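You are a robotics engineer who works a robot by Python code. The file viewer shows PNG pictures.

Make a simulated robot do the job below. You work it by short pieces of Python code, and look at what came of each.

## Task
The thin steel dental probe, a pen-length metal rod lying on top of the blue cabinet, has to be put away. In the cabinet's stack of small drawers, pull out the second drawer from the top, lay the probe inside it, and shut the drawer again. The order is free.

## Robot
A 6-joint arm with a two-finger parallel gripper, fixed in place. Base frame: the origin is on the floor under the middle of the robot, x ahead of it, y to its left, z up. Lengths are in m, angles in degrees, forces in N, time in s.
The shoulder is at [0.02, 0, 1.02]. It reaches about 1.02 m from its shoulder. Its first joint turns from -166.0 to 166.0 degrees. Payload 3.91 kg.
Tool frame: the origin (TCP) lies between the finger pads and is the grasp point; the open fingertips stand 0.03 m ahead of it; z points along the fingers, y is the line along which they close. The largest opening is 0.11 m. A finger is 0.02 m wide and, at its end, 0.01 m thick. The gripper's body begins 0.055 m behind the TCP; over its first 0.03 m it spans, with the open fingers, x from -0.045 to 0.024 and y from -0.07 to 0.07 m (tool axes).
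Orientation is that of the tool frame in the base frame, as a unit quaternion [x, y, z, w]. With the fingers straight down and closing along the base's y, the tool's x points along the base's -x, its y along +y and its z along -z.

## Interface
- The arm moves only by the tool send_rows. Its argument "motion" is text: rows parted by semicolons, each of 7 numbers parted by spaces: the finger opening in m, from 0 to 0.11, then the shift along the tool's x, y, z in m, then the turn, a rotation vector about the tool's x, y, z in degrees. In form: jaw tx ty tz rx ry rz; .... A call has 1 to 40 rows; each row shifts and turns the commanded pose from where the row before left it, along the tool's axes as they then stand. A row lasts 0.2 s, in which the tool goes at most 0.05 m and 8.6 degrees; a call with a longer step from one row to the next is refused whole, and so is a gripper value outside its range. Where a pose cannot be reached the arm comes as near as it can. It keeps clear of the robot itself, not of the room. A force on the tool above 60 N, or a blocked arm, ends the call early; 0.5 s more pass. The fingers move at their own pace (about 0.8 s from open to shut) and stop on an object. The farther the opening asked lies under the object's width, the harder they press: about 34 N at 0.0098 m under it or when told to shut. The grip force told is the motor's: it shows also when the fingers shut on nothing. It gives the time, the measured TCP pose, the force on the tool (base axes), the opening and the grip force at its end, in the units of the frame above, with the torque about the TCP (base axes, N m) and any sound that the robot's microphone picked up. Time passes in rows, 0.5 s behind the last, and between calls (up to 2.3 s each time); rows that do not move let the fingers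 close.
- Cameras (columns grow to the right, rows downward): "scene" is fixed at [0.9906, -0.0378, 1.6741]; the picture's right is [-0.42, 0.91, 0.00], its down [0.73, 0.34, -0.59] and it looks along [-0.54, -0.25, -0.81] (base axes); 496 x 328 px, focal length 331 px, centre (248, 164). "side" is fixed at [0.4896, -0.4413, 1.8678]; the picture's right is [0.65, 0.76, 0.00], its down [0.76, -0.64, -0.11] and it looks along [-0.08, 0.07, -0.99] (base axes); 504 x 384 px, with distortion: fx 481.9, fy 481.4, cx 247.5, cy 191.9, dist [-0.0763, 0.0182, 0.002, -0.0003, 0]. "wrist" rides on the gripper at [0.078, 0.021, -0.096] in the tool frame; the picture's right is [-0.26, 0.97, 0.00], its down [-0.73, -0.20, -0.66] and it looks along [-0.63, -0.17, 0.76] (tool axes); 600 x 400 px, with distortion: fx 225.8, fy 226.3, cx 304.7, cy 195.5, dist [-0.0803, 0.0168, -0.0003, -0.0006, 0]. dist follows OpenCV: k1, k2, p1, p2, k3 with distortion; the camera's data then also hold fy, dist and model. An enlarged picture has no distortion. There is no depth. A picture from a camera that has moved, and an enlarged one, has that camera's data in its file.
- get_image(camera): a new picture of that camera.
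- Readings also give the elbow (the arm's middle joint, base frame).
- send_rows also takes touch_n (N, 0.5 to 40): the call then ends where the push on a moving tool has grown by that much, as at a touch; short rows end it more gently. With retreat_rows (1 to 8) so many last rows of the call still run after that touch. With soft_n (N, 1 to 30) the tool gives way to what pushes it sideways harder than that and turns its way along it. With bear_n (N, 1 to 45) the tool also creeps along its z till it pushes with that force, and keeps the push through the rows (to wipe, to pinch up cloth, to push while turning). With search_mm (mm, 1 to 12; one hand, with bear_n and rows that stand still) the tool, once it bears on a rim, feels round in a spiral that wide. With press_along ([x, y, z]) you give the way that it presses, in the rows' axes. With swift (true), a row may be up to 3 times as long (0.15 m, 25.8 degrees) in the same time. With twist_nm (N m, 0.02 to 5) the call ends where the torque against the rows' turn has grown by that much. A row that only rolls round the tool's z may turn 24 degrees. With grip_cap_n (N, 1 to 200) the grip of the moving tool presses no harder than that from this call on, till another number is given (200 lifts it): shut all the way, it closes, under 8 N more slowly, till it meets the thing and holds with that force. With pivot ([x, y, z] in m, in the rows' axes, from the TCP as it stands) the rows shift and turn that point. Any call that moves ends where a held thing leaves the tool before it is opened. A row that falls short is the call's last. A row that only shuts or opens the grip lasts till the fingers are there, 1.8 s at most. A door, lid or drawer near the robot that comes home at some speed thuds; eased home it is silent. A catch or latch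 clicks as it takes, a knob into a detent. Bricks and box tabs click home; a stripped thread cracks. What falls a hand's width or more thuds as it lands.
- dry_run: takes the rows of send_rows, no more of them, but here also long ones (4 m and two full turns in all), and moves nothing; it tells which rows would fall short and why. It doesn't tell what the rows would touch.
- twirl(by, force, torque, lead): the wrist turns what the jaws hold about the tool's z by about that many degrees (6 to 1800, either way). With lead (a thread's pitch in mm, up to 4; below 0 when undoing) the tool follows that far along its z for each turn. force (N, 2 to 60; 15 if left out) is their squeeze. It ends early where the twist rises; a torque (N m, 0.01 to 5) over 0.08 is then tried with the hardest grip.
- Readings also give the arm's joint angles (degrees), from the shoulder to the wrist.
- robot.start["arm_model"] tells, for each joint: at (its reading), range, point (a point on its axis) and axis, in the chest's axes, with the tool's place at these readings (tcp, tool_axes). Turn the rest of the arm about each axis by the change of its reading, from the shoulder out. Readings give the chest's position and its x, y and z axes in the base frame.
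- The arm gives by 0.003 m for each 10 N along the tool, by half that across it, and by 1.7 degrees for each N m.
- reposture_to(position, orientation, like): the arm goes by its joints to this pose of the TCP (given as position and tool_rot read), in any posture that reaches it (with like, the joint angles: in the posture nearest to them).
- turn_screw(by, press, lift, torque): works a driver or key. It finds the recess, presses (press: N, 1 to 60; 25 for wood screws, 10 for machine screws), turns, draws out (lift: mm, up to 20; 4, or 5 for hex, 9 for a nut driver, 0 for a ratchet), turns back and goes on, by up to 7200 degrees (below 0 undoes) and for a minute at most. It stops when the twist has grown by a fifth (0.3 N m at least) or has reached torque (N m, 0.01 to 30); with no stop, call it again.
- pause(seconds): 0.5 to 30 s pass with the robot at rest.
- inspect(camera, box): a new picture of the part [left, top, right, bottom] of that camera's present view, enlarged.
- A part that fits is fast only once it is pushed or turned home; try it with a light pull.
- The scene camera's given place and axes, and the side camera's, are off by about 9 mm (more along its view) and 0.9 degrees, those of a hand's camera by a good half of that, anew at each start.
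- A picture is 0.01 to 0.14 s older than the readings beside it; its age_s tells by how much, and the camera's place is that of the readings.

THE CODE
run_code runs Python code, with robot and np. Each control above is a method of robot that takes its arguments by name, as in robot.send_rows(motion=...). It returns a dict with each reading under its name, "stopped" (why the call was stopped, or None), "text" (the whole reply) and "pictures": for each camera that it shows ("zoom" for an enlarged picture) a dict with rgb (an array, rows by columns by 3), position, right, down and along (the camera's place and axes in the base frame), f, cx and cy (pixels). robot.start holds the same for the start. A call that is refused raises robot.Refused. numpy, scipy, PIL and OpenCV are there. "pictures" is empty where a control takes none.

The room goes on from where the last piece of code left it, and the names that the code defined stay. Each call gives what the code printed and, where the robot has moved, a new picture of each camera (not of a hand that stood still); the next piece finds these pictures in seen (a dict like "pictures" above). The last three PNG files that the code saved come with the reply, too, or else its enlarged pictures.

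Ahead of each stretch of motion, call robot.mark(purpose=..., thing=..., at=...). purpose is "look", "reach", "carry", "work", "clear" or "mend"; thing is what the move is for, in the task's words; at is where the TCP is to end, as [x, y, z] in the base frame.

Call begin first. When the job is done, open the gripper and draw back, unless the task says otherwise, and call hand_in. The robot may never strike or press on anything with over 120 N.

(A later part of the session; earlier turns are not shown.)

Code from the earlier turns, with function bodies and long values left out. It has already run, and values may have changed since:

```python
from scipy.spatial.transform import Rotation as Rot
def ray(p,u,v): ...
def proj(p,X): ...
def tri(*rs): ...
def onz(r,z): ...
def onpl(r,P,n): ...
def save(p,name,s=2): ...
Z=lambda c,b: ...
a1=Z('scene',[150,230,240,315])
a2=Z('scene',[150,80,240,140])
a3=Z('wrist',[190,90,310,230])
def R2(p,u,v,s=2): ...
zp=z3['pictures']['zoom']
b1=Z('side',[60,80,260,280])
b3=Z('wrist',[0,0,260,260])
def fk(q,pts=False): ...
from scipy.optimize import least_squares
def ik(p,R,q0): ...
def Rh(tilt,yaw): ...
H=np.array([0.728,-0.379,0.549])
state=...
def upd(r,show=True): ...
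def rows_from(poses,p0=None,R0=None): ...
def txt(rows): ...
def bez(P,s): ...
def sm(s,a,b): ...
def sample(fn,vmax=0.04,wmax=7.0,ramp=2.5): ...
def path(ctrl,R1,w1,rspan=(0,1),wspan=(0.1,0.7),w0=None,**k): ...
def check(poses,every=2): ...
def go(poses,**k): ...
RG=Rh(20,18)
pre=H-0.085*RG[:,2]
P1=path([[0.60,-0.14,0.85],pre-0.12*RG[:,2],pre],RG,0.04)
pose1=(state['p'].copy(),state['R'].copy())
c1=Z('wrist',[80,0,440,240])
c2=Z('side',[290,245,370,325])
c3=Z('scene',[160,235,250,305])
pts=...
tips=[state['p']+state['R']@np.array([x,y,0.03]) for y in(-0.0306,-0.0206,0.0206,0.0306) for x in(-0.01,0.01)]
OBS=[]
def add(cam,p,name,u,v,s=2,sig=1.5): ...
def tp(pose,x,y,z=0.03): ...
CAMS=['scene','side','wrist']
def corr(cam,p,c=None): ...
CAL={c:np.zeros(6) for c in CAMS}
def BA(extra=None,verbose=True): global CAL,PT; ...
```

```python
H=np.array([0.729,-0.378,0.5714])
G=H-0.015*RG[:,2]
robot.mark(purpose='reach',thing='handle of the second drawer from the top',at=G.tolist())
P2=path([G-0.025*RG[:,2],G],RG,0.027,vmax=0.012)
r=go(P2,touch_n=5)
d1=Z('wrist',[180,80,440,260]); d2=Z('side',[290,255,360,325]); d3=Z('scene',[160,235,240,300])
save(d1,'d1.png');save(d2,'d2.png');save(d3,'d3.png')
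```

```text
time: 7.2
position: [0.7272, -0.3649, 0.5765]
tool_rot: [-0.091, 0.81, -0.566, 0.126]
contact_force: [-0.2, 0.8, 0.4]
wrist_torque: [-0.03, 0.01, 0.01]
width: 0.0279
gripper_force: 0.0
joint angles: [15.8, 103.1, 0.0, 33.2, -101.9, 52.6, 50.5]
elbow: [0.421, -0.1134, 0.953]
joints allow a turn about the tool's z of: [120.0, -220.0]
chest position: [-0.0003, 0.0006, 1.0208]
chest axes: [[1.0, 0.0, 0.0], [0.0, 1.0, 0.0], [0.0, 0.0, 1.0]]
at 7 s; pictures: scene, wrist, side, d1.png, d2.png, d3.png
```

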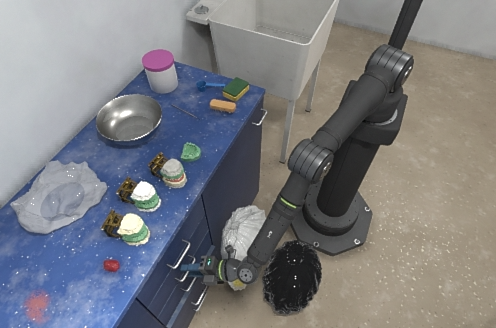

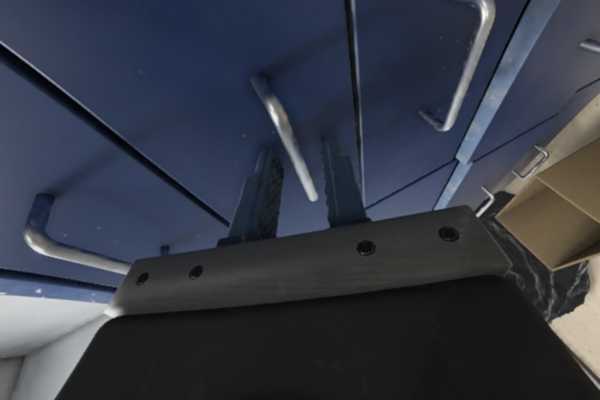

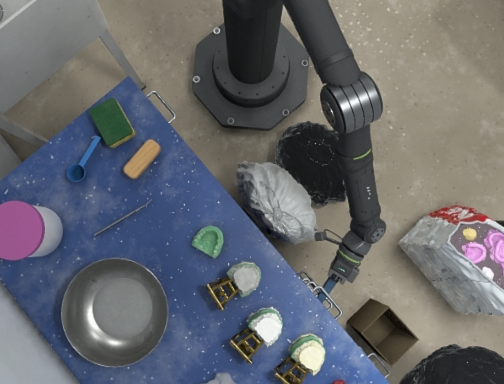

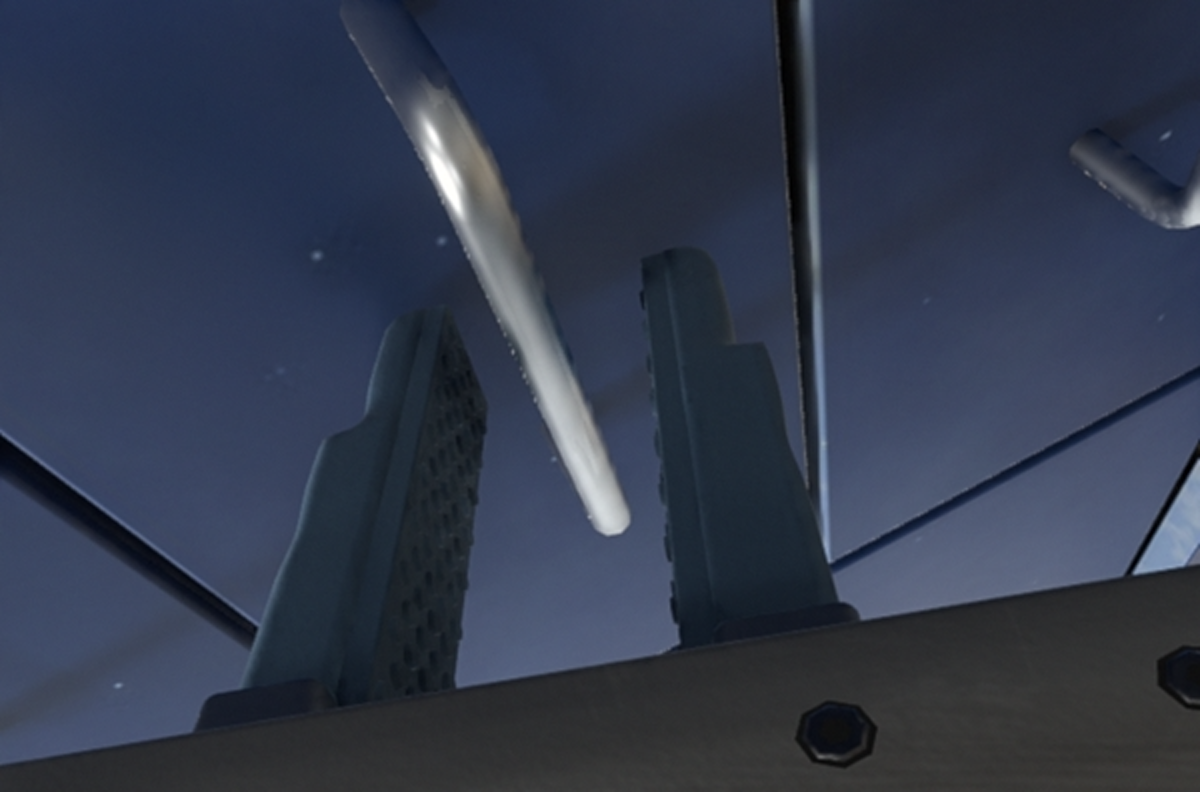

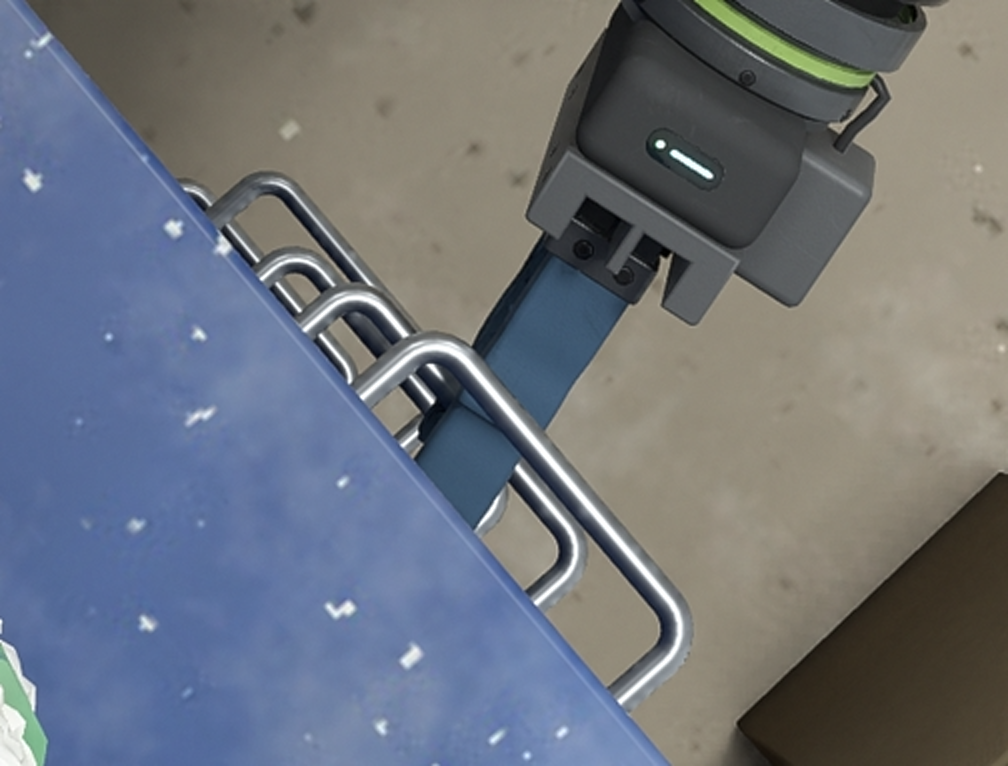

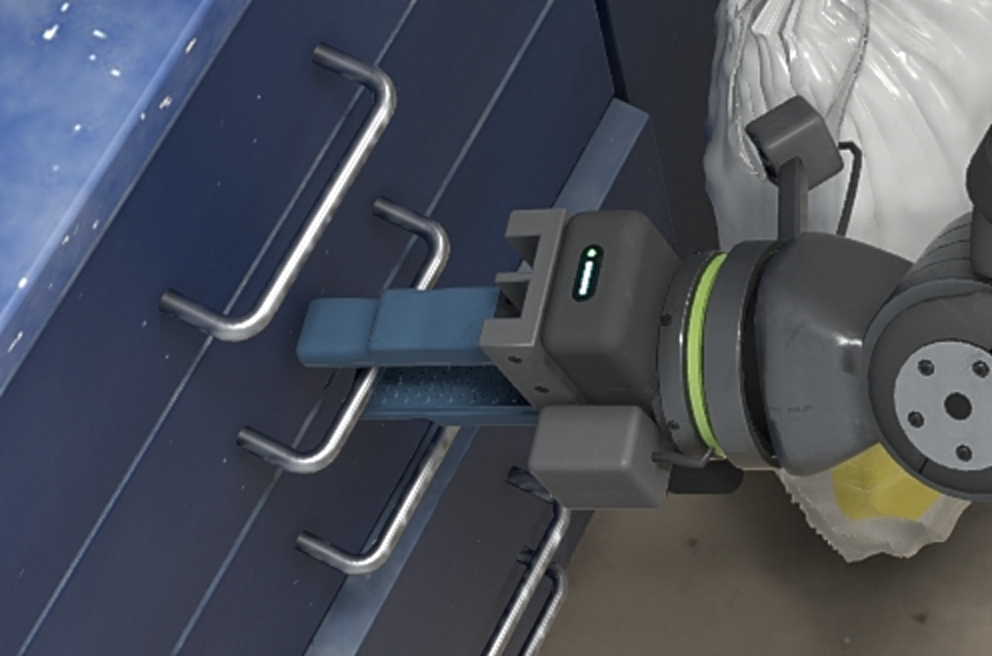

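```python
def RC(cam,p,u,v,s=2): return R2(corr(cam,p),u,v,s)
for u,v in [(460,70),(700,345),(1000,712)]: print('edge',onz(RC('side',b1,u,v),0.797))
for u,v in [(0,52),(600,764)]: print('edge',onz(RC('side',c2,u,v),0.797))
for u,v in [(247,0),(560,445)]: print('edge wr',onz(RC('wrist',b3,u,v),0.797))
print('speck',tri(RC('wrist',c1,555,397),RC('wrist',d1,317,256)),tri(RC('wrist',c1,451,649),RC('wrist',d1,118,686)))
robot.mark(purpose='reach',thing='handle of the second drawer from the top',at=state['p'].tolist())
r=upd(robot.send_rows(motion='0 0 0 0 0 0 0'));state['w']=0
```

```text
edge [ 0.0984 -0.4008  0.797 ]
edge [ 0.3196 -0.3985  0.797 ]
edge [ 0.597  -0.4045  0.797 ]
edge [ 0.552  -0.4031  0.797 ]
edge [ 0.7638 -0.4045  0.797 ]
edge wr [ 0.2955 -0.4008  0.797 ]
edge wr [ 0.5049 -0.4118  0.797 ]
speck (array([ 0.7234, -0.4224,  0.5934]), [0.00023453338819933302, 0.00023453338819922413]) (array([ 0.7854, -0.4107,  0.675 ]), [0.00011050839102042136, 0.00011050839102029227])
time: 8.2
position: [0.7272, -0.3649, 0.5772]
tool_rot: [-0.089, 0.807, -0.569, 0.128]
contact_force: [-0.5, 3.0, 0.2]
mean force: [-0.66, 0.69, -0.2]
wrist_torque: [0.0, -0.16, -0.01]
width: 0.0071
gripper_force: 33.8
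joint angles: [15.7, 103.2, 0.0, 33.3, -102.3, 52.9, 51.2]
elbow: [0.4223, -0.1118, 0.9552]
joints allow a turn about the tool's z of: [120.0, -220.0]
chest position: [-0.0003, 0.0006, 1.0208]
chest axes: [[1.0, 0.0, 0.0], [0.0, 1.0, 0.0], [0.0, 0.0, 1.0]]
at 8 s; pictures: scene, wrist, side
```

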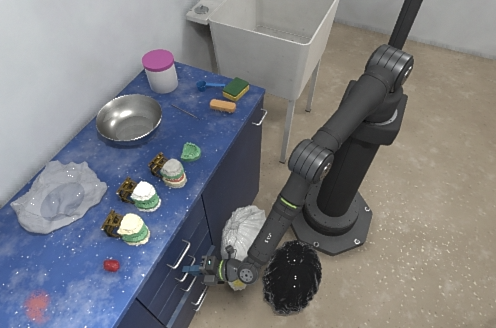

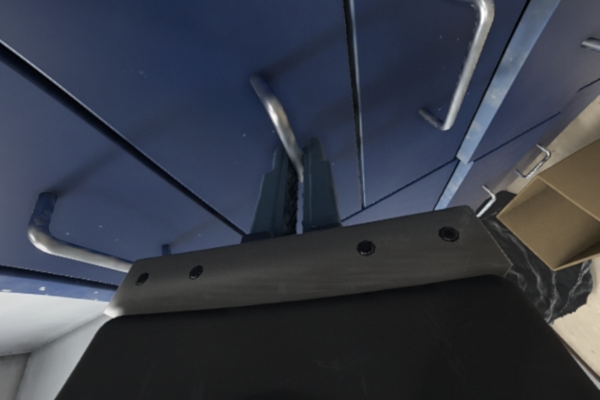

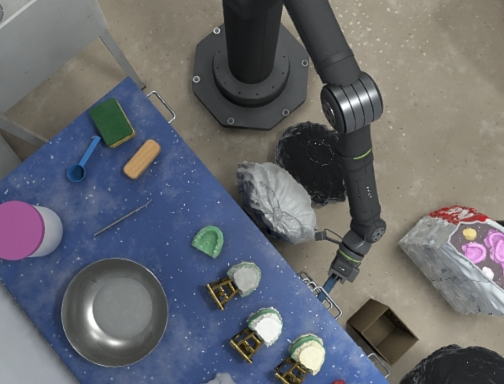

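```python
closed_pose=(state['p'].copy(),state['R'].copy())
tgt=state['p']+[0,0.17,0]
robot.mark(purpose='work',thing='second drawer from the top',at=(state['p']+[0,0.24,0]).tolist())
P3=path([tgt],state['R'],0,vmax=0.018,ramp=3.5)
print(len(P3))
r=go(P3,soft_n=10)
e1=Z('scene',[140,200,300,328]); e2=Z('side',[260,190,400,350])
save(e1,'e1.png');save(e2,'e2.png')
```

```text
13
time: 11.2
position: [0.7266, -0.196, 0.5771]
tool_rot: [-0.088, 0.807, -0.57, 0.127]
contact_force: [1.4, -2.0, 0.8]
wrist_torque: [0.05, -0.07, -0.15]
width: 0.007
gripper_force: 33.9
joint angles: [1.1, 100.4, 0.0, 40.9, -93.3, 63.2, 55.2]
elbow: [0.437, -0.0052, 0.9734]
joints allow a turn about the tool's z of: [110.0, -220.0]
chest position: [-0.0003, 0.0006, 1.0208]
chest axes: [[1.0, 0.0, 0.0], [0.0, 1.0, 0.0], [0.0, 0.0, 1.0]]
at 11 s; pictures: scene, wrist, side, e1.png, e2.png
```

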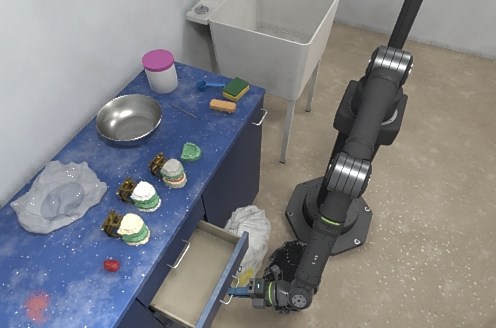

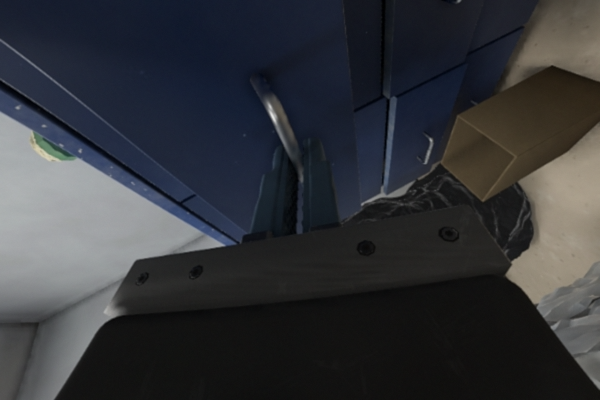

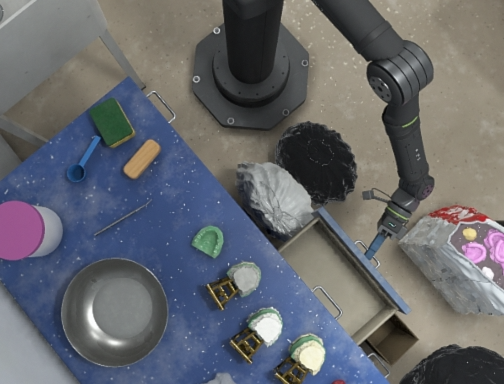

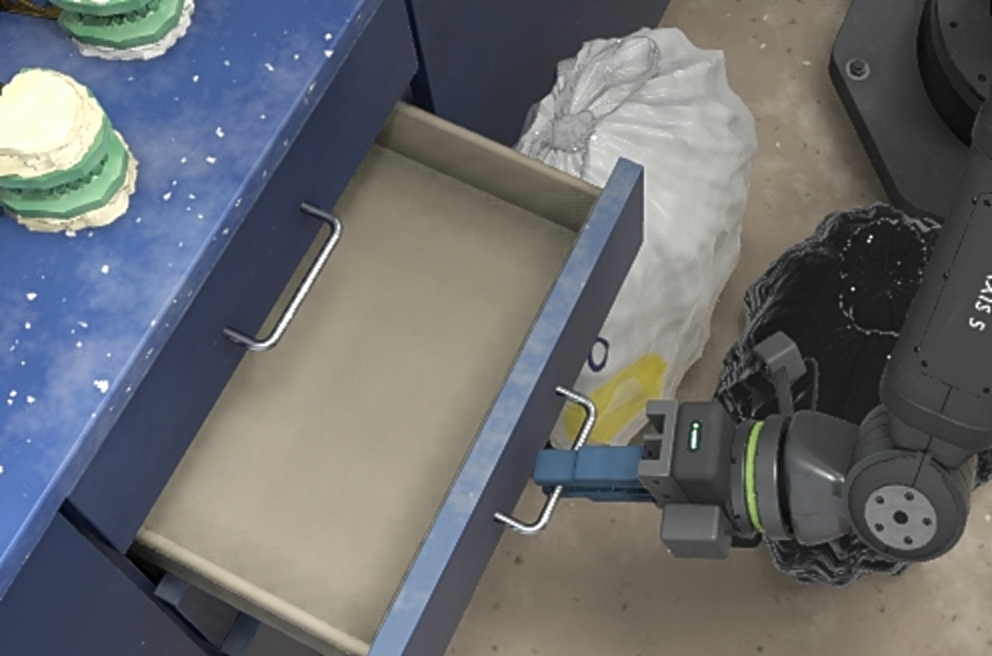

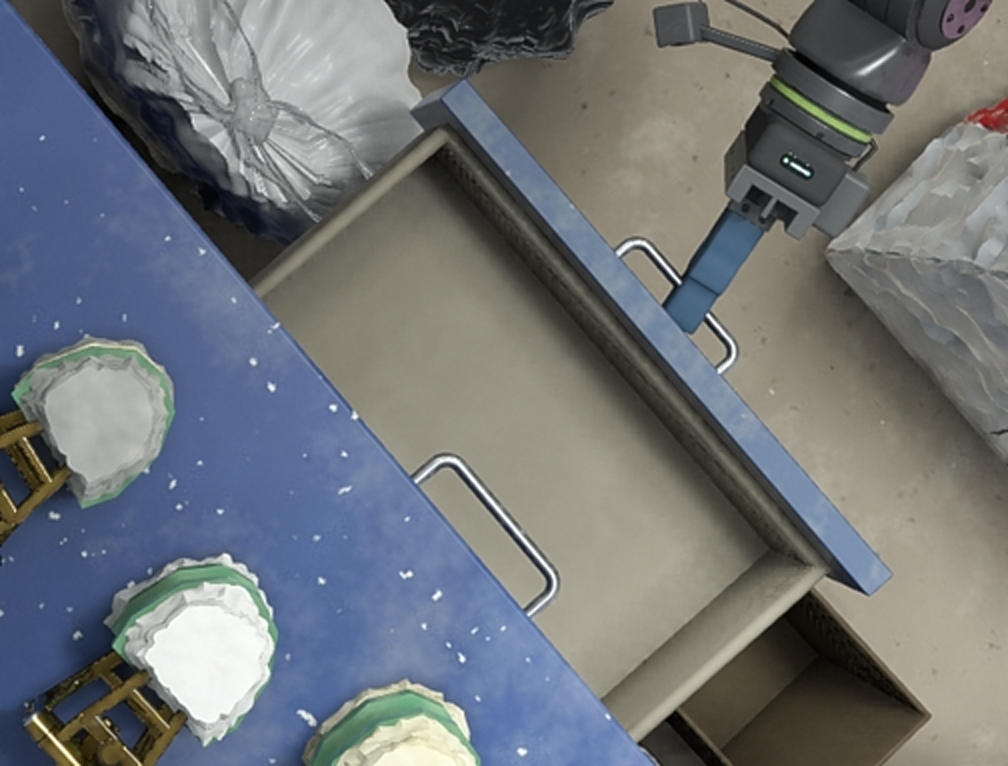

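```python
tgt=state['p']+[0,0.08,0]
robot.mark(purpose='work',thing='second drawer from the top',at=tgt.tolist())
P4=path([tgt],state['R'],0,vmax=0.01,ramp=1.5)
r=go(P4,touch_n=20)
e1=Z('scene',[140,200,300,328]); e2=Z('side',[270,175,440,345])
save(e1,'e1.png');save(e2,'e2.png')
```

```text
time: 14.9
position: [0.7276, -0.1148, 0.5777]
tool_rot: [-0.088, 0.808, -0.568, 0.128]
contact_force: [5.1, -2.7, 0.0]
wrist_torque: [0.04, -0.08, -0.15]
width: 0.007
gripper_force: 34.2
joint angles: [-6.0, 100.7, 0.0, 40.1, -87.5, 67.5, 54.6]
elbow: [0.4378, 0.0454, 0.9736]
joints allow a turn about the tool's z of: [110.0, -220.0]
chest position: [-0.0002, 0.0006, 1.0208]
chest axes: [[1.0, 0.0, -0.0002], [0.0, 1.0, 0.0], [0.0002, 0.0, 1.0]]
at 15 s; pictures: scene, wrist, side, e1.png, e2.png
```

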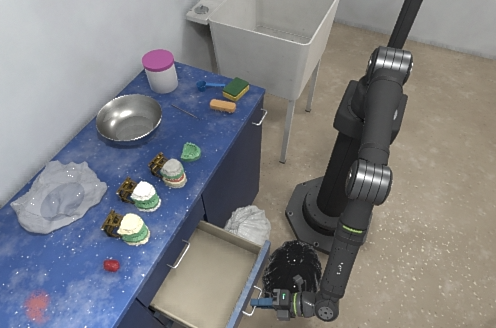

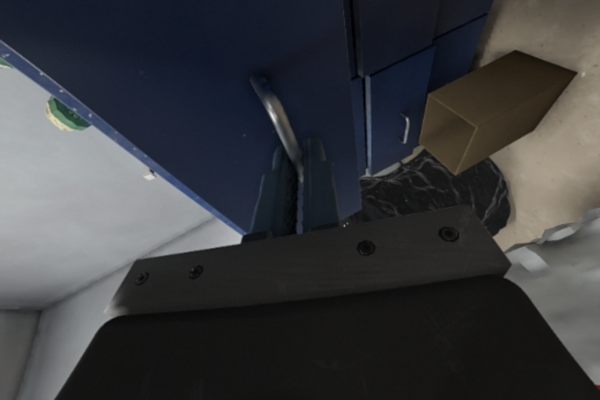

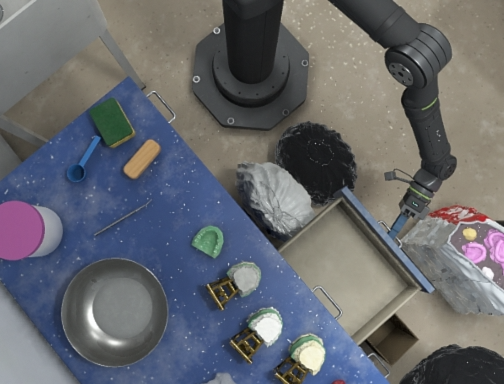

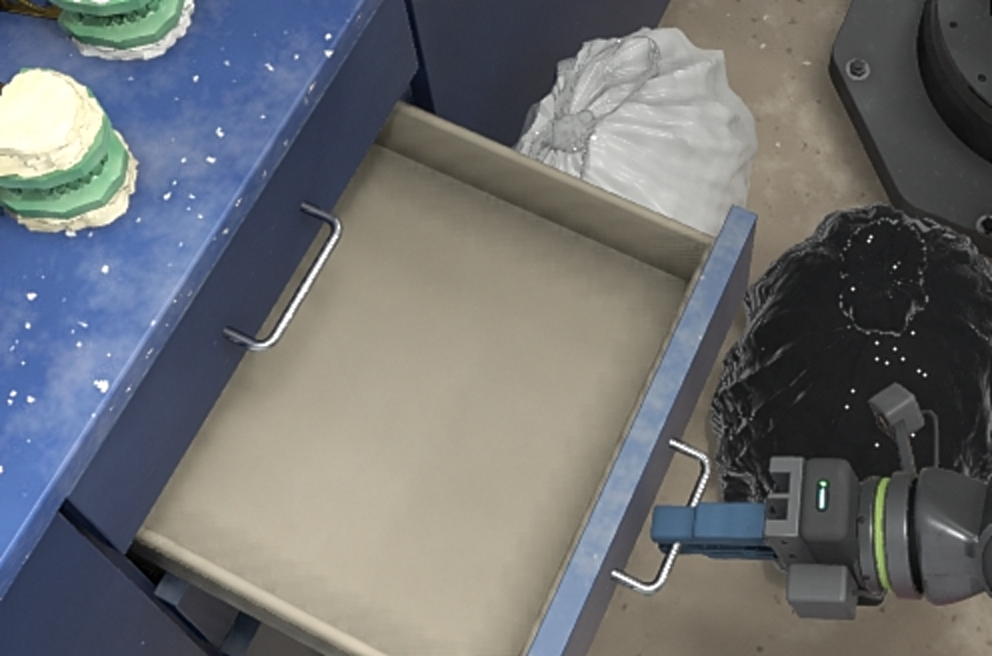

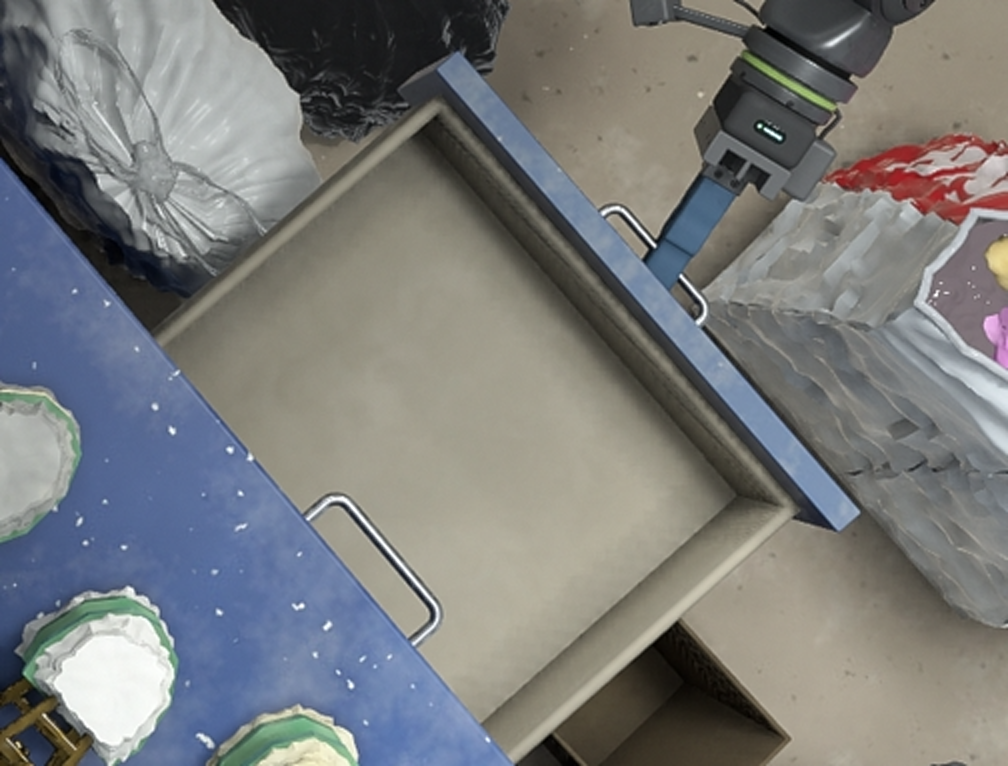

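```python
open_pose=(state['p'].copy(),state['R'].copy())
print('front top near outer',tri(RC('scene',e1,757,214),RC('side',e2,459,51)))
print('front top near inner',tri(RC('scene',e1,733,205),RC('side',e2,438,69)))
for u,v in [(438,69),(838,531),(860,512)]: print('front',onz(RC('side',e2,u,v),0.644))
for u,v in [(440,108),(785,508),(165,340),(510,755)]: print('box top',onz(RC('side',e2,u,v),0.60))
for z in (0.52,0.53,0.54,0.55): print(z,onz(RC('side',e2,424,131),z),onz(RC('side',e2,737,496),z),onz(RC('scene',e1,688,283),z),onz(RC('scene',e1,378,144),z))
f1=Z('side',[0,170,220,384]); f2=Z('scene',[85,40,245,160])
save(f1,'f1.png');save(f2,'f2.png')
```

```text
front top near outer (array([ 0.5524, -0.1571,  0.6435]), [0.0003241297012885914, 0.0003241297012886267])
front top near inner (array([ 0.5526, -0.1734,  0.6428]), [0.0006781289532743152, 0.0006781289532741435])
front [ 0.5521 -0.1731  0.644 ]
front [ 0.8935 -0.1755  0.644 ]
front [ 0.8938 -0.1589  0.644 ]
box top [ 0.5725 -0.178   0.6   ]
box top [ 0.8782 -0.1805  0.6   ]
box top [ 0.5698 -0.3918  0.6   ]
box top [ 0.8785 -0.396   0.6   ]
0.52 [ 0.582  -0.1787  0.52  ] [ 0.878  -0.1817  0.52  ] [ 0.5681 -0.1962  0.52  ] [ 0.5657 -0.4475  0.52  ]
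0.53 [ 0.5813 -0.1807  0.53  ] [ 0.8751 -0.1836  0.53  ] [ 0.5717 -0.1948  0.53  ] [ 0.5693 -0.4439  0.53  ]
0.54 [ 0.5806 -0.1826  0.54  ] [ 0.8722 -0.1855  0.54  ] [ 0.5754 -0.1935  0.54  ] [ 0.573  -0.4404  0.54  ]
0.55 [ 0.5799 -0.1846  0.55  ] [ 0.8693 -0.1875  0.55  ] [ 0.579  -0.1921  0.55  ] [ 0.5767 -0.4368  0.55  ]
at 15 s; pictures: f1.png, f2.png
```

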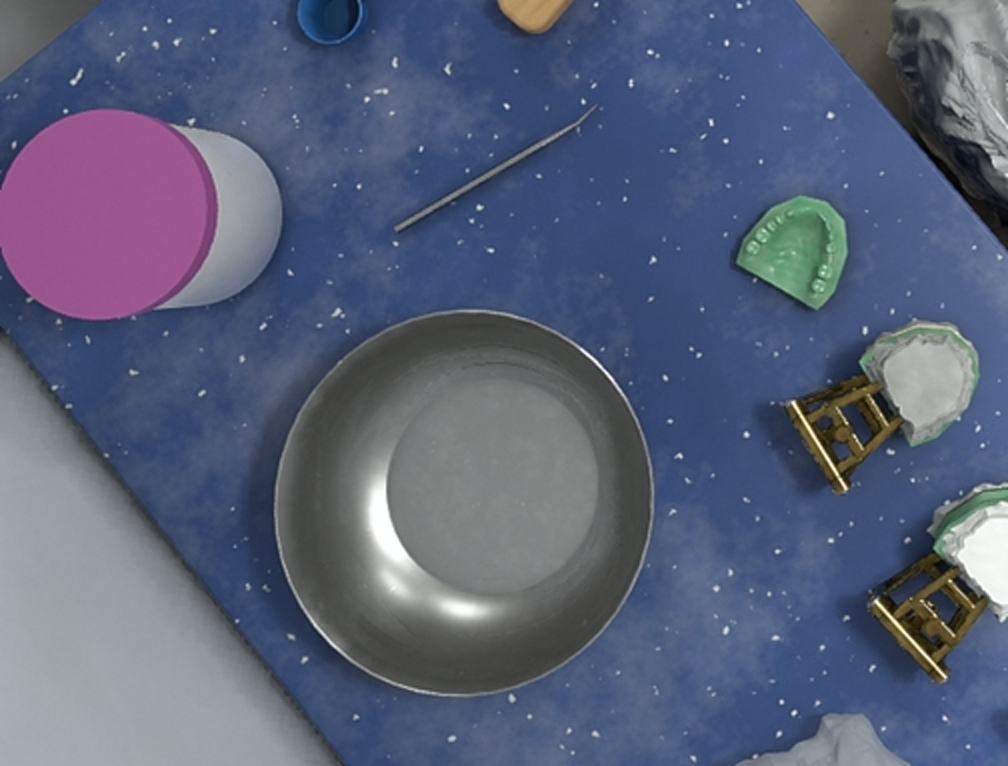

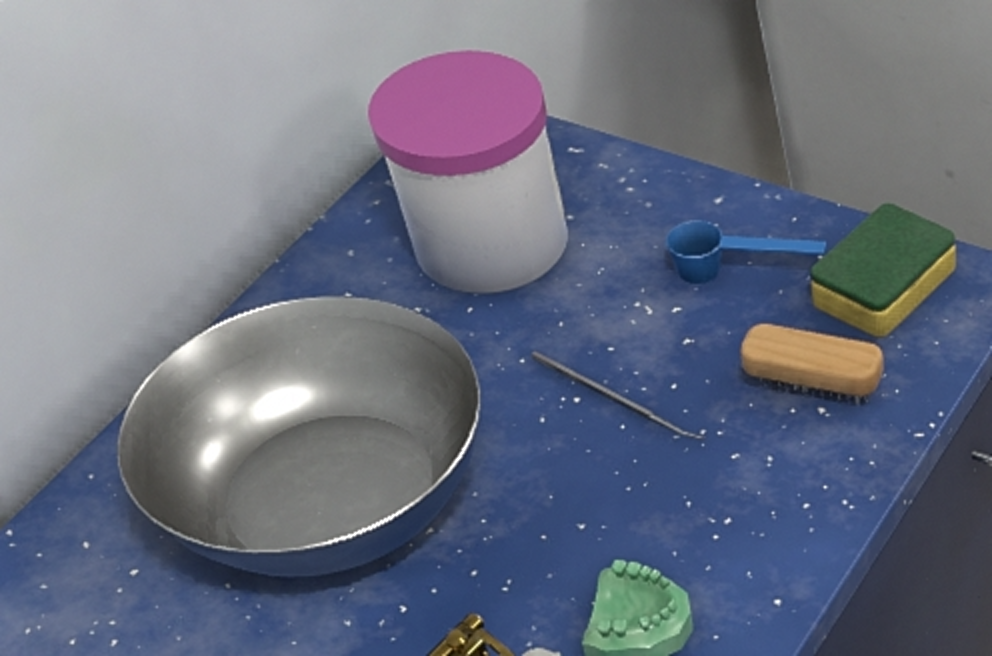

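```python
rs=[RC('side',f1,*p) for p in [(470,310),(653,495),(460,695),(275,505),(590,357),(340,360)]]+[RC('scene',f2,*p) for p in [(330,297),(480,400),(270,551),(119,450),(400,514)]]
s=least_squares(lambda x:[np.linalg.norm(onz(r,x[2])[:2]-x[:2])-x[3] for r in rs],[0.4,-0.75,0.87,0.11]);print('bowl',s.x,s.fun)
print('jar',tri(RC('side',f1,104,214),RC('scene',f2,457,103)))
ax=PT['neck']-PT['butt'];ax[2]=0;ax/=np.linalg.norm(ax)
def Rdown(x): 
    x=np.array([x[0],x[1],0.]);x/=np.linalg.norm(x);z=np.array([0,0,-1.]);return np.stack([x,np.cross(z,x),z],1)
RP=Rdown(ax); gp=PT['butt']+0.062*ax; print(gp,ax)
for c in [(-0.045,0.07),(0.024,0.07),(-0.06,0.03)]:
    p=gp+RP@[c[0],c[1],0];print(c,np.linalg.norm(p[:2]-s.x[:2])-s.x[3])
above=np.r_[gp[:2],0.797+0.03+0.07]
p0=state['p'];R0=state['R']
P5=path([p0+[-0.03,0.12,0.03],p0+[-0.05,0.16,0.25],[0.55,-0.20,1.02],[0.30,-0.58,1.04],above+[0,0,0.07],above],RP,0.03,w0=0.03,rspan=(0.06,0.92),vmax=0.045)
check(P5,1)
print(robot.dry_run(motion=txt(rows_from(P5)))['text'])
```

```text
bowl [ 0.4273 -0.74    0.8666  0.1098] [-0.0002  0.0002 -0.     -0.0002 -0.0007  0.0001  0.0005 -0.0002 -0.0002
 -0.0002  0.0009]
jar (array([ 0.1784, -0.7776,  0.9213]), [0.00014898158976347857, 0.00014898158976376307])
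[ 0.2764 -0.6268  0.8002] [0.1788 0.9839 0.    ]
(-0.045, 0.07) -0.003456600810859689
(0.024, 0.07) 0.036857181212380866
(-0.06, 0.03) 0.031104821065566626
0 [ 0.7245 -0.1026  0.5817] 0.03 [ -7. 100.   0.  41. -87.  68.  55.] 0.0 wrist [0.6615 0.081  0.6477]
1 [ 0.717  -0.0773  0.5973] 0.03 [ -9.  97.   0.  45. -85.  70.  56.] 0.0 wrist [0.6541 0.1063 0.6633]
2 [ 0.7051 -0.0525  0.6313] 0.03 [-12.  92.   0.  51. -83.  71.  58.] 0.0 wrist [0.6453 0.1315 0.6992]
3 [ 0.6908 -0.0428  0.6715] 0.03 [-13.  86.   0.  57. -79.  72.  60.] 0.0 wrist [0.6392 0.1416 0.7449]
4 [ 0.6744 -0.046   0.7121] 0.03 [-13.  79.   0.  63. -75.  72.  63.] 0.0 wrist [0.6337 0.1379 0.7931]
5 [ 0.6563 -0.0586  0.7501] 0.03 [-11.  73.   0.  68. -71.  71.  65.] 0.0 wrist [0.6274 0.1232 0.8403]
6 [ 0.6371 -0.0778  0.7847] 0.03 [ -9.  67.   0.  73. -68.  70.  67.] 0.0 wrist [0.6198 0.1003 0.8847]
7 [ 0.617  -0.1016  0.8157] 0.03 [ -7.  62.   0.  77. -64.  69.  69.] 0.0 wrist [0.6106 0.071  0.9261]
8 [ 0.5962 -0.1287  0.8435] 0.03 [ -4.  56.   0.  81. -61.  67.  70.] 0.0 wrist [0.5997 0.0369 0.9642]
9 [ 0.5749 -0.1583  0.8682] 0.03 [  0.  51.   0.  84. -58.  65.  70.] 0.0 wrist [ 0.587  -0.0011  0.9992]
10 [ 0.5532 -0.1897  0.8902] 0.03 [  4.  47.   0.  87. -54.  63.  69.] 0.0 wrist [ 0.5725 -0.0421  1.0312]
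11 [ 0.5312 -0.2225  0.9096] 0.03 [  9.  43.   0.  89. -50.  62.  68.] 0.0 wrist [ 0.5563 -0.0857  1.0602]
12 [ 0.5089 -0.2564  0.9266] 0.03 [ 14.  40.   0.  90. -46.  60.  65.] 0.0 wrist [ 0.5383 -0.1312  1.0862]
13 [ 0.4863 -0.2912  0.9412] 0.03 [ 20.  37.   0.  90. -42.  58.  62.] 0.0 wrist [ 0.5186 -0.1784  1.1094]
14 [ 0.4635 -0.3267  0.9537] 0.03 [ 25.  35.   0.  90. -37.  57.  58.] 0.0 wrist [ 0.4972 -0.2269  1.1295]
15 [ 0.4405 -0.3628  0.9639] 0.03 [ 31.  34.   0.  88. -32.  57.  54.] 0.0 wrist [ 0.4742 -0.2764  1.1467]
16 [ 0.4174 -0.3995  0.9718] 0.03 [ 37.  34.   0.  86. -27.  57.  50.] 0.0 wrist [ 0.4496 -0.3266  1.1607]
17 [ 0.3941 -0.4364  0.9772] 0.03 [ 43.  34.   0.  83. -21.  58.  46.] 0.0 wrist [ 0.4234 -0.3772  1.1713]
18 [ 0.3708 -0.4737  0.9798] 0.03 [ 49.  36.   0.  80. -16.  60.  42.] 0.0 wrist [ 0.3959 -0.428   1.1781]
19 [ 0.3475 -0.511   0.9791] 0.03 [ 54.  38.   0.  75. -11.  63.  39.] 0.0 wrist [ 0.3671 -0.4786  1.1806]
20 [ 0.3244 -0.5481  0.974 ] 0.03 [59. 42.  0. 70. -7. 65. 36.] 0.0 wrist [ 0.3374 -0.5284  1.1776]
21 [ 0.3021 -0.5841  0.9621] 0.03 [63. 46.  0. 65. -3. 68. 35.] 0.0 wrist [ 0.308  -0.5759  1.1668]
22 [ 0.2833 -0.615   0.9378] 0.03 [67. 51.  0. 60. -0. 69. 33.] 0.0 wrist [ 0.2836 -0.6146  1.1428]
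23 [ 0.2768 -0.6259  0.9102] 0.03 [68. 53.  0. 59. -0. 68. 33.] 0.0 wrist [ 0.2768 -0.6259  1.1152]
24 [ 0.2764 -0.6268  0.897 ] 0.03 [68. 54.  0. 59. -0. 66. 33.] 0.0 wrist [ 0.2763 -0.6268  1.102 ]
every row is in reach
at 15 s; pictures: scene, wrist, side
```

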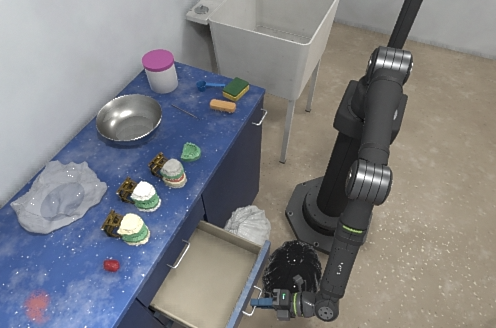

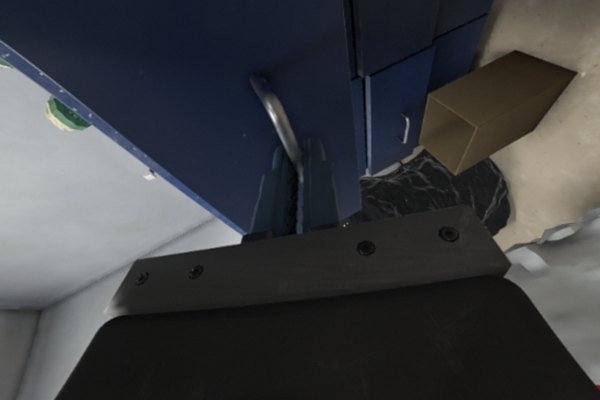

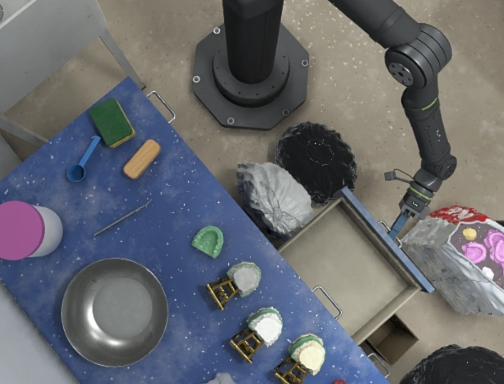

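```python
robot.mark(purpose='clear',thing='handle of the second drawer from the top',at=state['p'].tolist())
r=upd(robot.send_rows(motion='0.03 0 0 0 0 0 0'),False);state['w']=0.03
print(r['width'],r['position'],r['contact_force'])
assert r['width']>0.026
p0=state['p']
P5=path([p0+[-0.025,0.095,0.02],p0+[-0.05,0.11,0.25],[0.55,-0.20,1.02],[0.30,-0.58,1.03],above+[0,0,0.07],above],RP,0.03,w0=0.03,rspan=(0.06,0.92),vmax=0.045)
print([p[0] for p in P5[:5]])
robot.mark(purpose='reach',thing='dental probe',at=[float(gp[0]),float(gp[1]),0.829])
r=go(P5)
g1=Z('wrist',[180,40,440,260]); g2=Z('scene',[150,60,240,140])
save(g1,'g1.png');save(g2,'g2.png')
pose2=(state['p'].copy(),state['R'].copy())
for n in ['butt','neck','bend','tip','T1','T2','T3','T4','T7']: print(n,proj(corr('wrist',g1),PT[n])*2)
```

```text
0.03 [0.7276, -0.1146, 0.5776] [1.1, -0.6, 0.1]
[array([ 0.7242, -0.1024,  0.5818]), array([ 0.7158, -0.0801,  0.6016]), array([ 0.7023, -0.0648,  0.6409]), array([ 0.6869, -0.0641,  0.6827]), array([ 0.6696, -0.0731,  0.7227])]
time: 21.1
position: [0.2762, -0.6286, 0.9017]
tool_rot: [0.766, 0.643, -0.003, -0.003]
contact_force: [-0.7, 0.2, -0.1]
wrist_torque: [-0.02, -0.02, 0.01]
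width: 0.03
gripper_force: 0.2
joint angles: [67.6, 54.1, 0.0, 58.9, -0.5, 67.2, 32.5]
elbow: [0.1442, -0.2974, 1.2937]
joints allow a turn about the tool's z of: [140.0, -200.0]
chest position: [-0.0003, 0.0006, 1.0208]
chest axes: [[1.0, -0.0001, 0.0], [0.0001, 1.0, 0.0], [0.0, 0.0, 1.0]]
butt [[627.8969 470.9264]]
neck [[524.9661  84.2615]]
bend [[481.2936 -67.4331]]
tip [[ 434.8458 -165.1206]]
T1 [[294.7469 288.4797]]
T2 [[638.7792 295.4536]]
T3 [[402.7074 164.8637]]
T4 [[653.2367 473.2743]]
T7 [[1007.6744 -226.2563]]
at 21 s; pictures: scene, wrist, side, g1.png, g2.png
```

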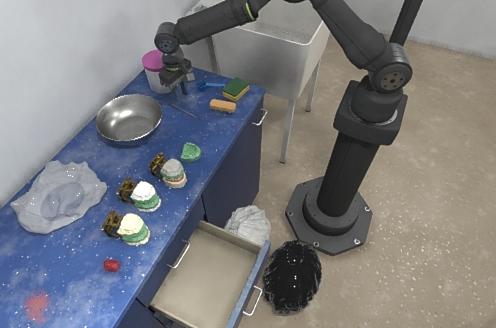

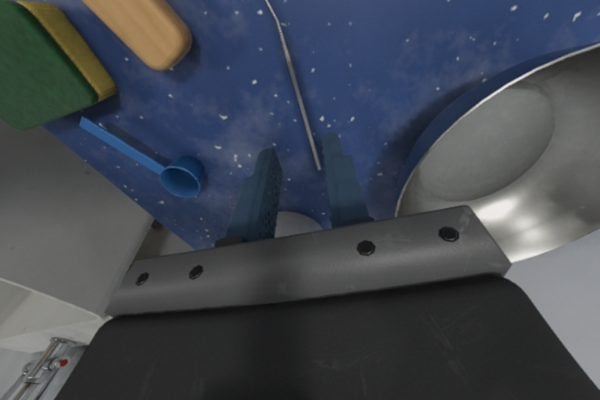

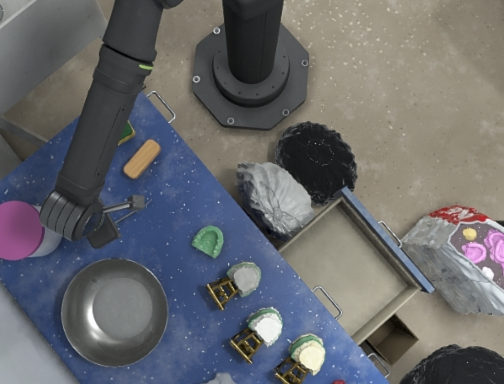

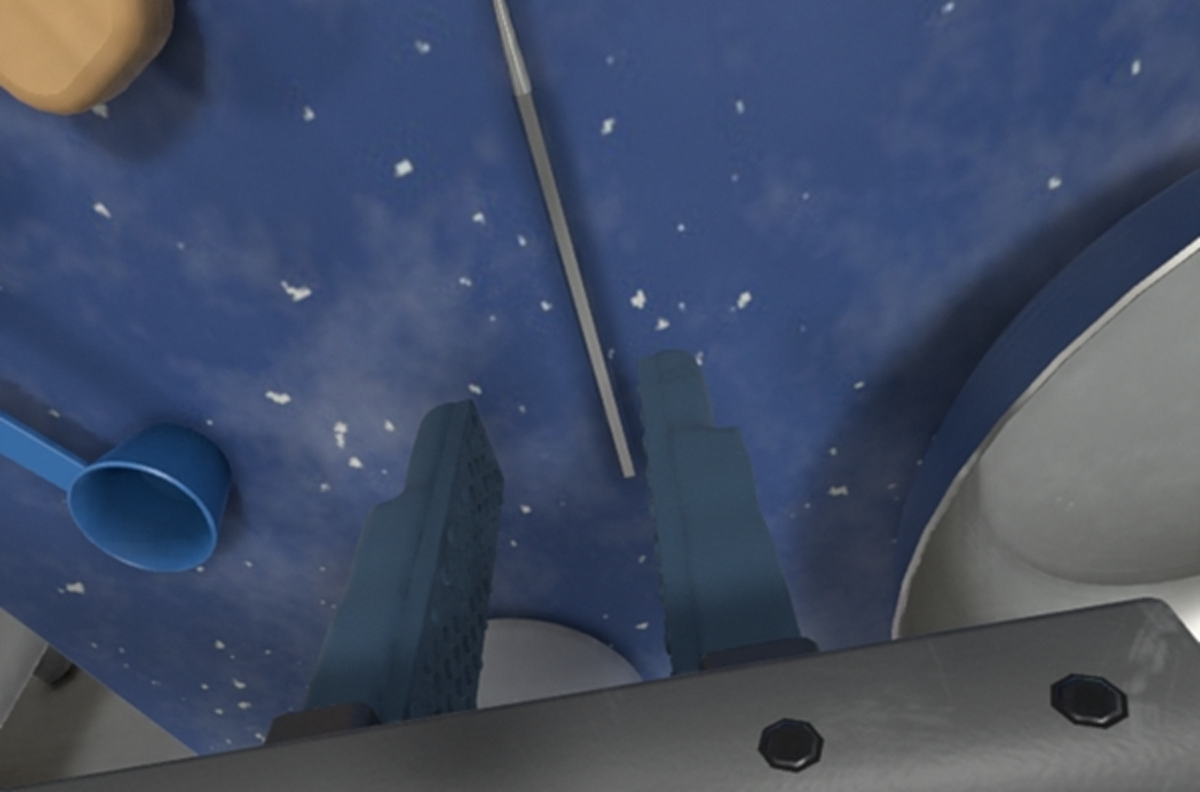

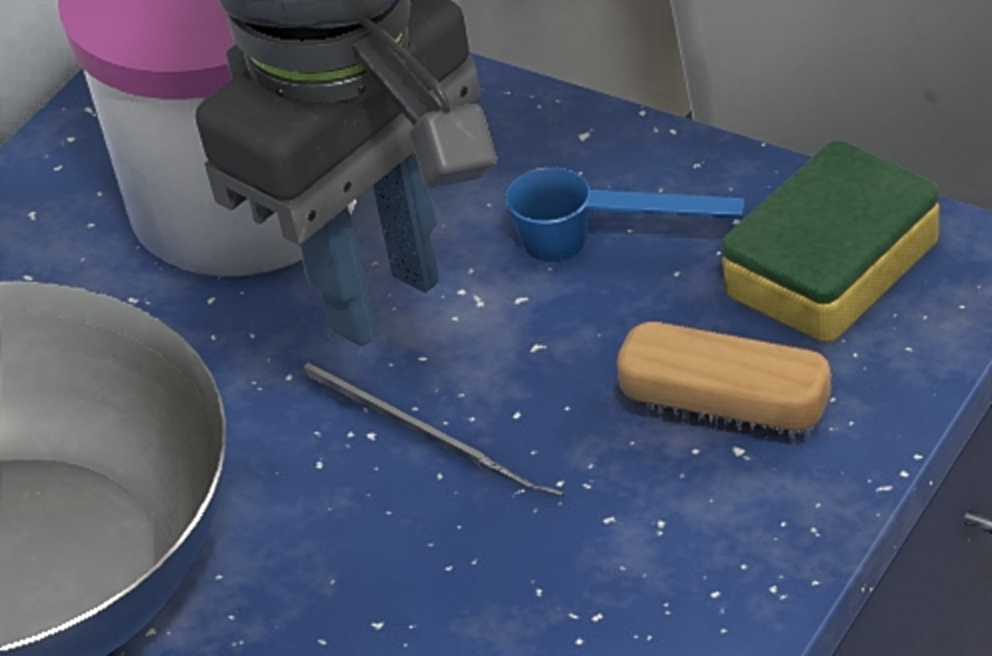

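```python
for n,u,v in [('butt',629,474),('neck',523,92),('T1',297,292),('T2',639,299),('T3',403,168)]: add('wrist',g1,n,u,v,sig=1.5 if n[0]=='T' else 3)
add('scene',g2,tp(pose2,0.01,0.025),361,346,sig=2.5);add('scene',g2,tp(pose2,0.01,-0.015),427,293,sig=2.5);add('scene',g2,tp(pose2,-0.01,-0.015),392,275,sig=2.5)
BA(verbose=False)
print({n:PT[n] for n in ['butt','neck','tip','T1','h2n','b2n']})
zt=PT['T2'][2]
b_=onz(RC('wrist',g1,629,474),zt+0.003);n_=onz(RC('wrist',g1,523,92),zt+0.003);print(b_,n_)
print('dia',np.linalg.norm(onz(RC('wrist',g1,560,253),zt+0.003)-onz(RC('wrist',g1,575,249),zt+0.003)))
ax=(n_-b_)/np.linalg.norm(n_-b_);gp=b_+0.061*ax;RP=Rdown(ax);print(gp,ax)
robot.mark(purpose='reach',thing='dental probe',at=[float(gp[0]),float(gp[1]),float(zt+0.031)])
t1=np.r_[gp[:2],zt+0.03+0.006]
P6=path([t1+[0,0,0.03],t1],RP,0.022,vmax=0.012,ramp=1.5)
P6+=[(t1-[0,0,0.001*k],RP,0.022) for k in range(1,13)]
r=go(P6,touch_n=2.5)
```

```text
scene [-0.0006 -0.0017  0.0016] [0.2305 0.01   0.1078]
side [0.002  0.0017 0.0052] [-0.3682  0.1427  0.1601]
wrist [0.0039 0.0004 0.0021] [-0.7216 -0.1417 -0.366 ]
rms 0.34511309926666195 []
{'butt': array([ 0.2652, -0.6887,  0.8006]), 'neck': array([ 0.2841, -0.5833,  0.8041]), 'tip': array([ 0.287 , -0.5412,  0.8012]), 'T1': array([ 0.2062, -0.6003,  0.7974]), 'h2n': array([ 0.686 , -0.4051,  0.5713]), 'b2n': array([ 0.6874, -0.3808,  0.5715])}
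[ 0.2652 -0.6888  0.8005] [ 0.2829 -0.584   0.8005]
dia 0.003914035712004655
[ 0.2754 -0.6287  0.8005] [0.1663 0.9861 0.    ]
time: 25.7
position: [0.28, -0.628, 0.8308]
tool_rot: [0.766, 0.643, -0.001, 0.003]
contact_force: [-0.3, 1.1, 0.3]
wrist_torque: [0.03, 0.02, 0.03]
width: 0.0226
gripper_force: 0.1
joint angles: [67.6, 59.3, 0.0, 60.6, 0.0, 59.8, 32.3]
elbow: [0.1523, -0.3221, 1.2618]
joints allow a turn about the tool's z of: [140.0, -200.0]
chest position: [-0.0003, 0.0006, 1.0208]
chest axes: [[1.0, 0.0, 0.0], [0.0, 1.0, 0.0], [0.0, 0.0, 1.0]]
stopped in row 14: the force on the tool changed by as much as was asked; the commanded pose now lies on the row's line, as far along as the tool got
at 26 s; pictures: scene, wrist, side
```

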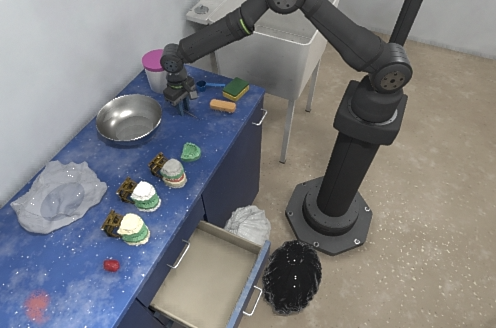

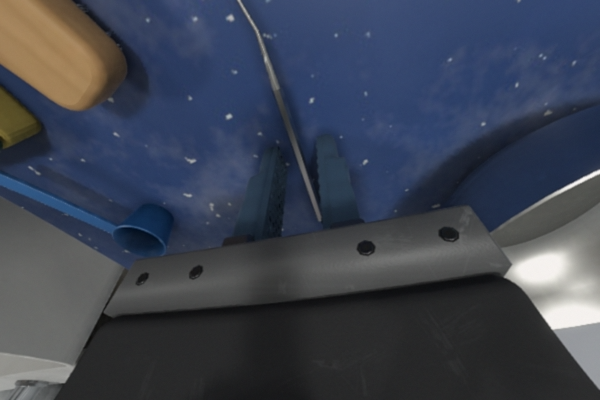

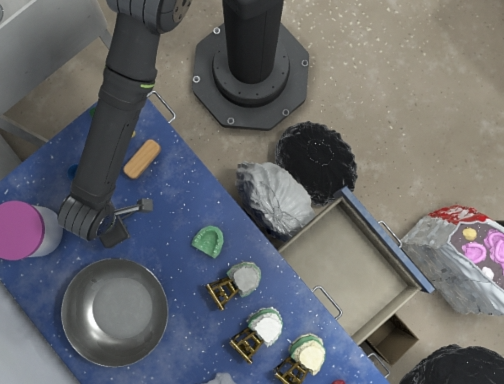

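```python
print(len(P6),[np.round(p[0][2],4) for p in P6])
h1=Z('wrist',[180,40,440,260]); h2=Z('scene',[150,80,230,135]); h3=Z('wrist',[250,115,355,195])
save(h1,'h1.png');save(h2,'h2.png');save(h3,'h3.png')
pose3=(state['p'].copy(),state['R'].copy())
for n in ['butt','neck','T1','T2','T3']: print(n,proj(corr('wrist',h1),PT[n])*2)
```

```text
19 [np.float64(0.8967), np.float64(0.885), np.float64(0.8734), np.float64(0.8618), np.float64(0.8501), np.float64(0.8385), np.float64(0.8335), np.float64(0.8325), np.float64(0.8315), np.float64(0.8305), np.float64(0.8295), np.float64(0.8285), np.float64(0.8275), np.float64(0.8265), np.float64(0.8255), np.float64(0.8245), np.float64(0.8235), np.float64(0.8225), np.float64(0.8215)]
butt [[621.4579 651.1665]]
neck [[468.1021 203.2796]]
T1 [[171.3933 449.668 ]]
T2 [[634.3222 455.9465]]
T3 [[303.7197 300.2011]]
at 26 s; pictures: h1.png, h2.png, h3.png
```

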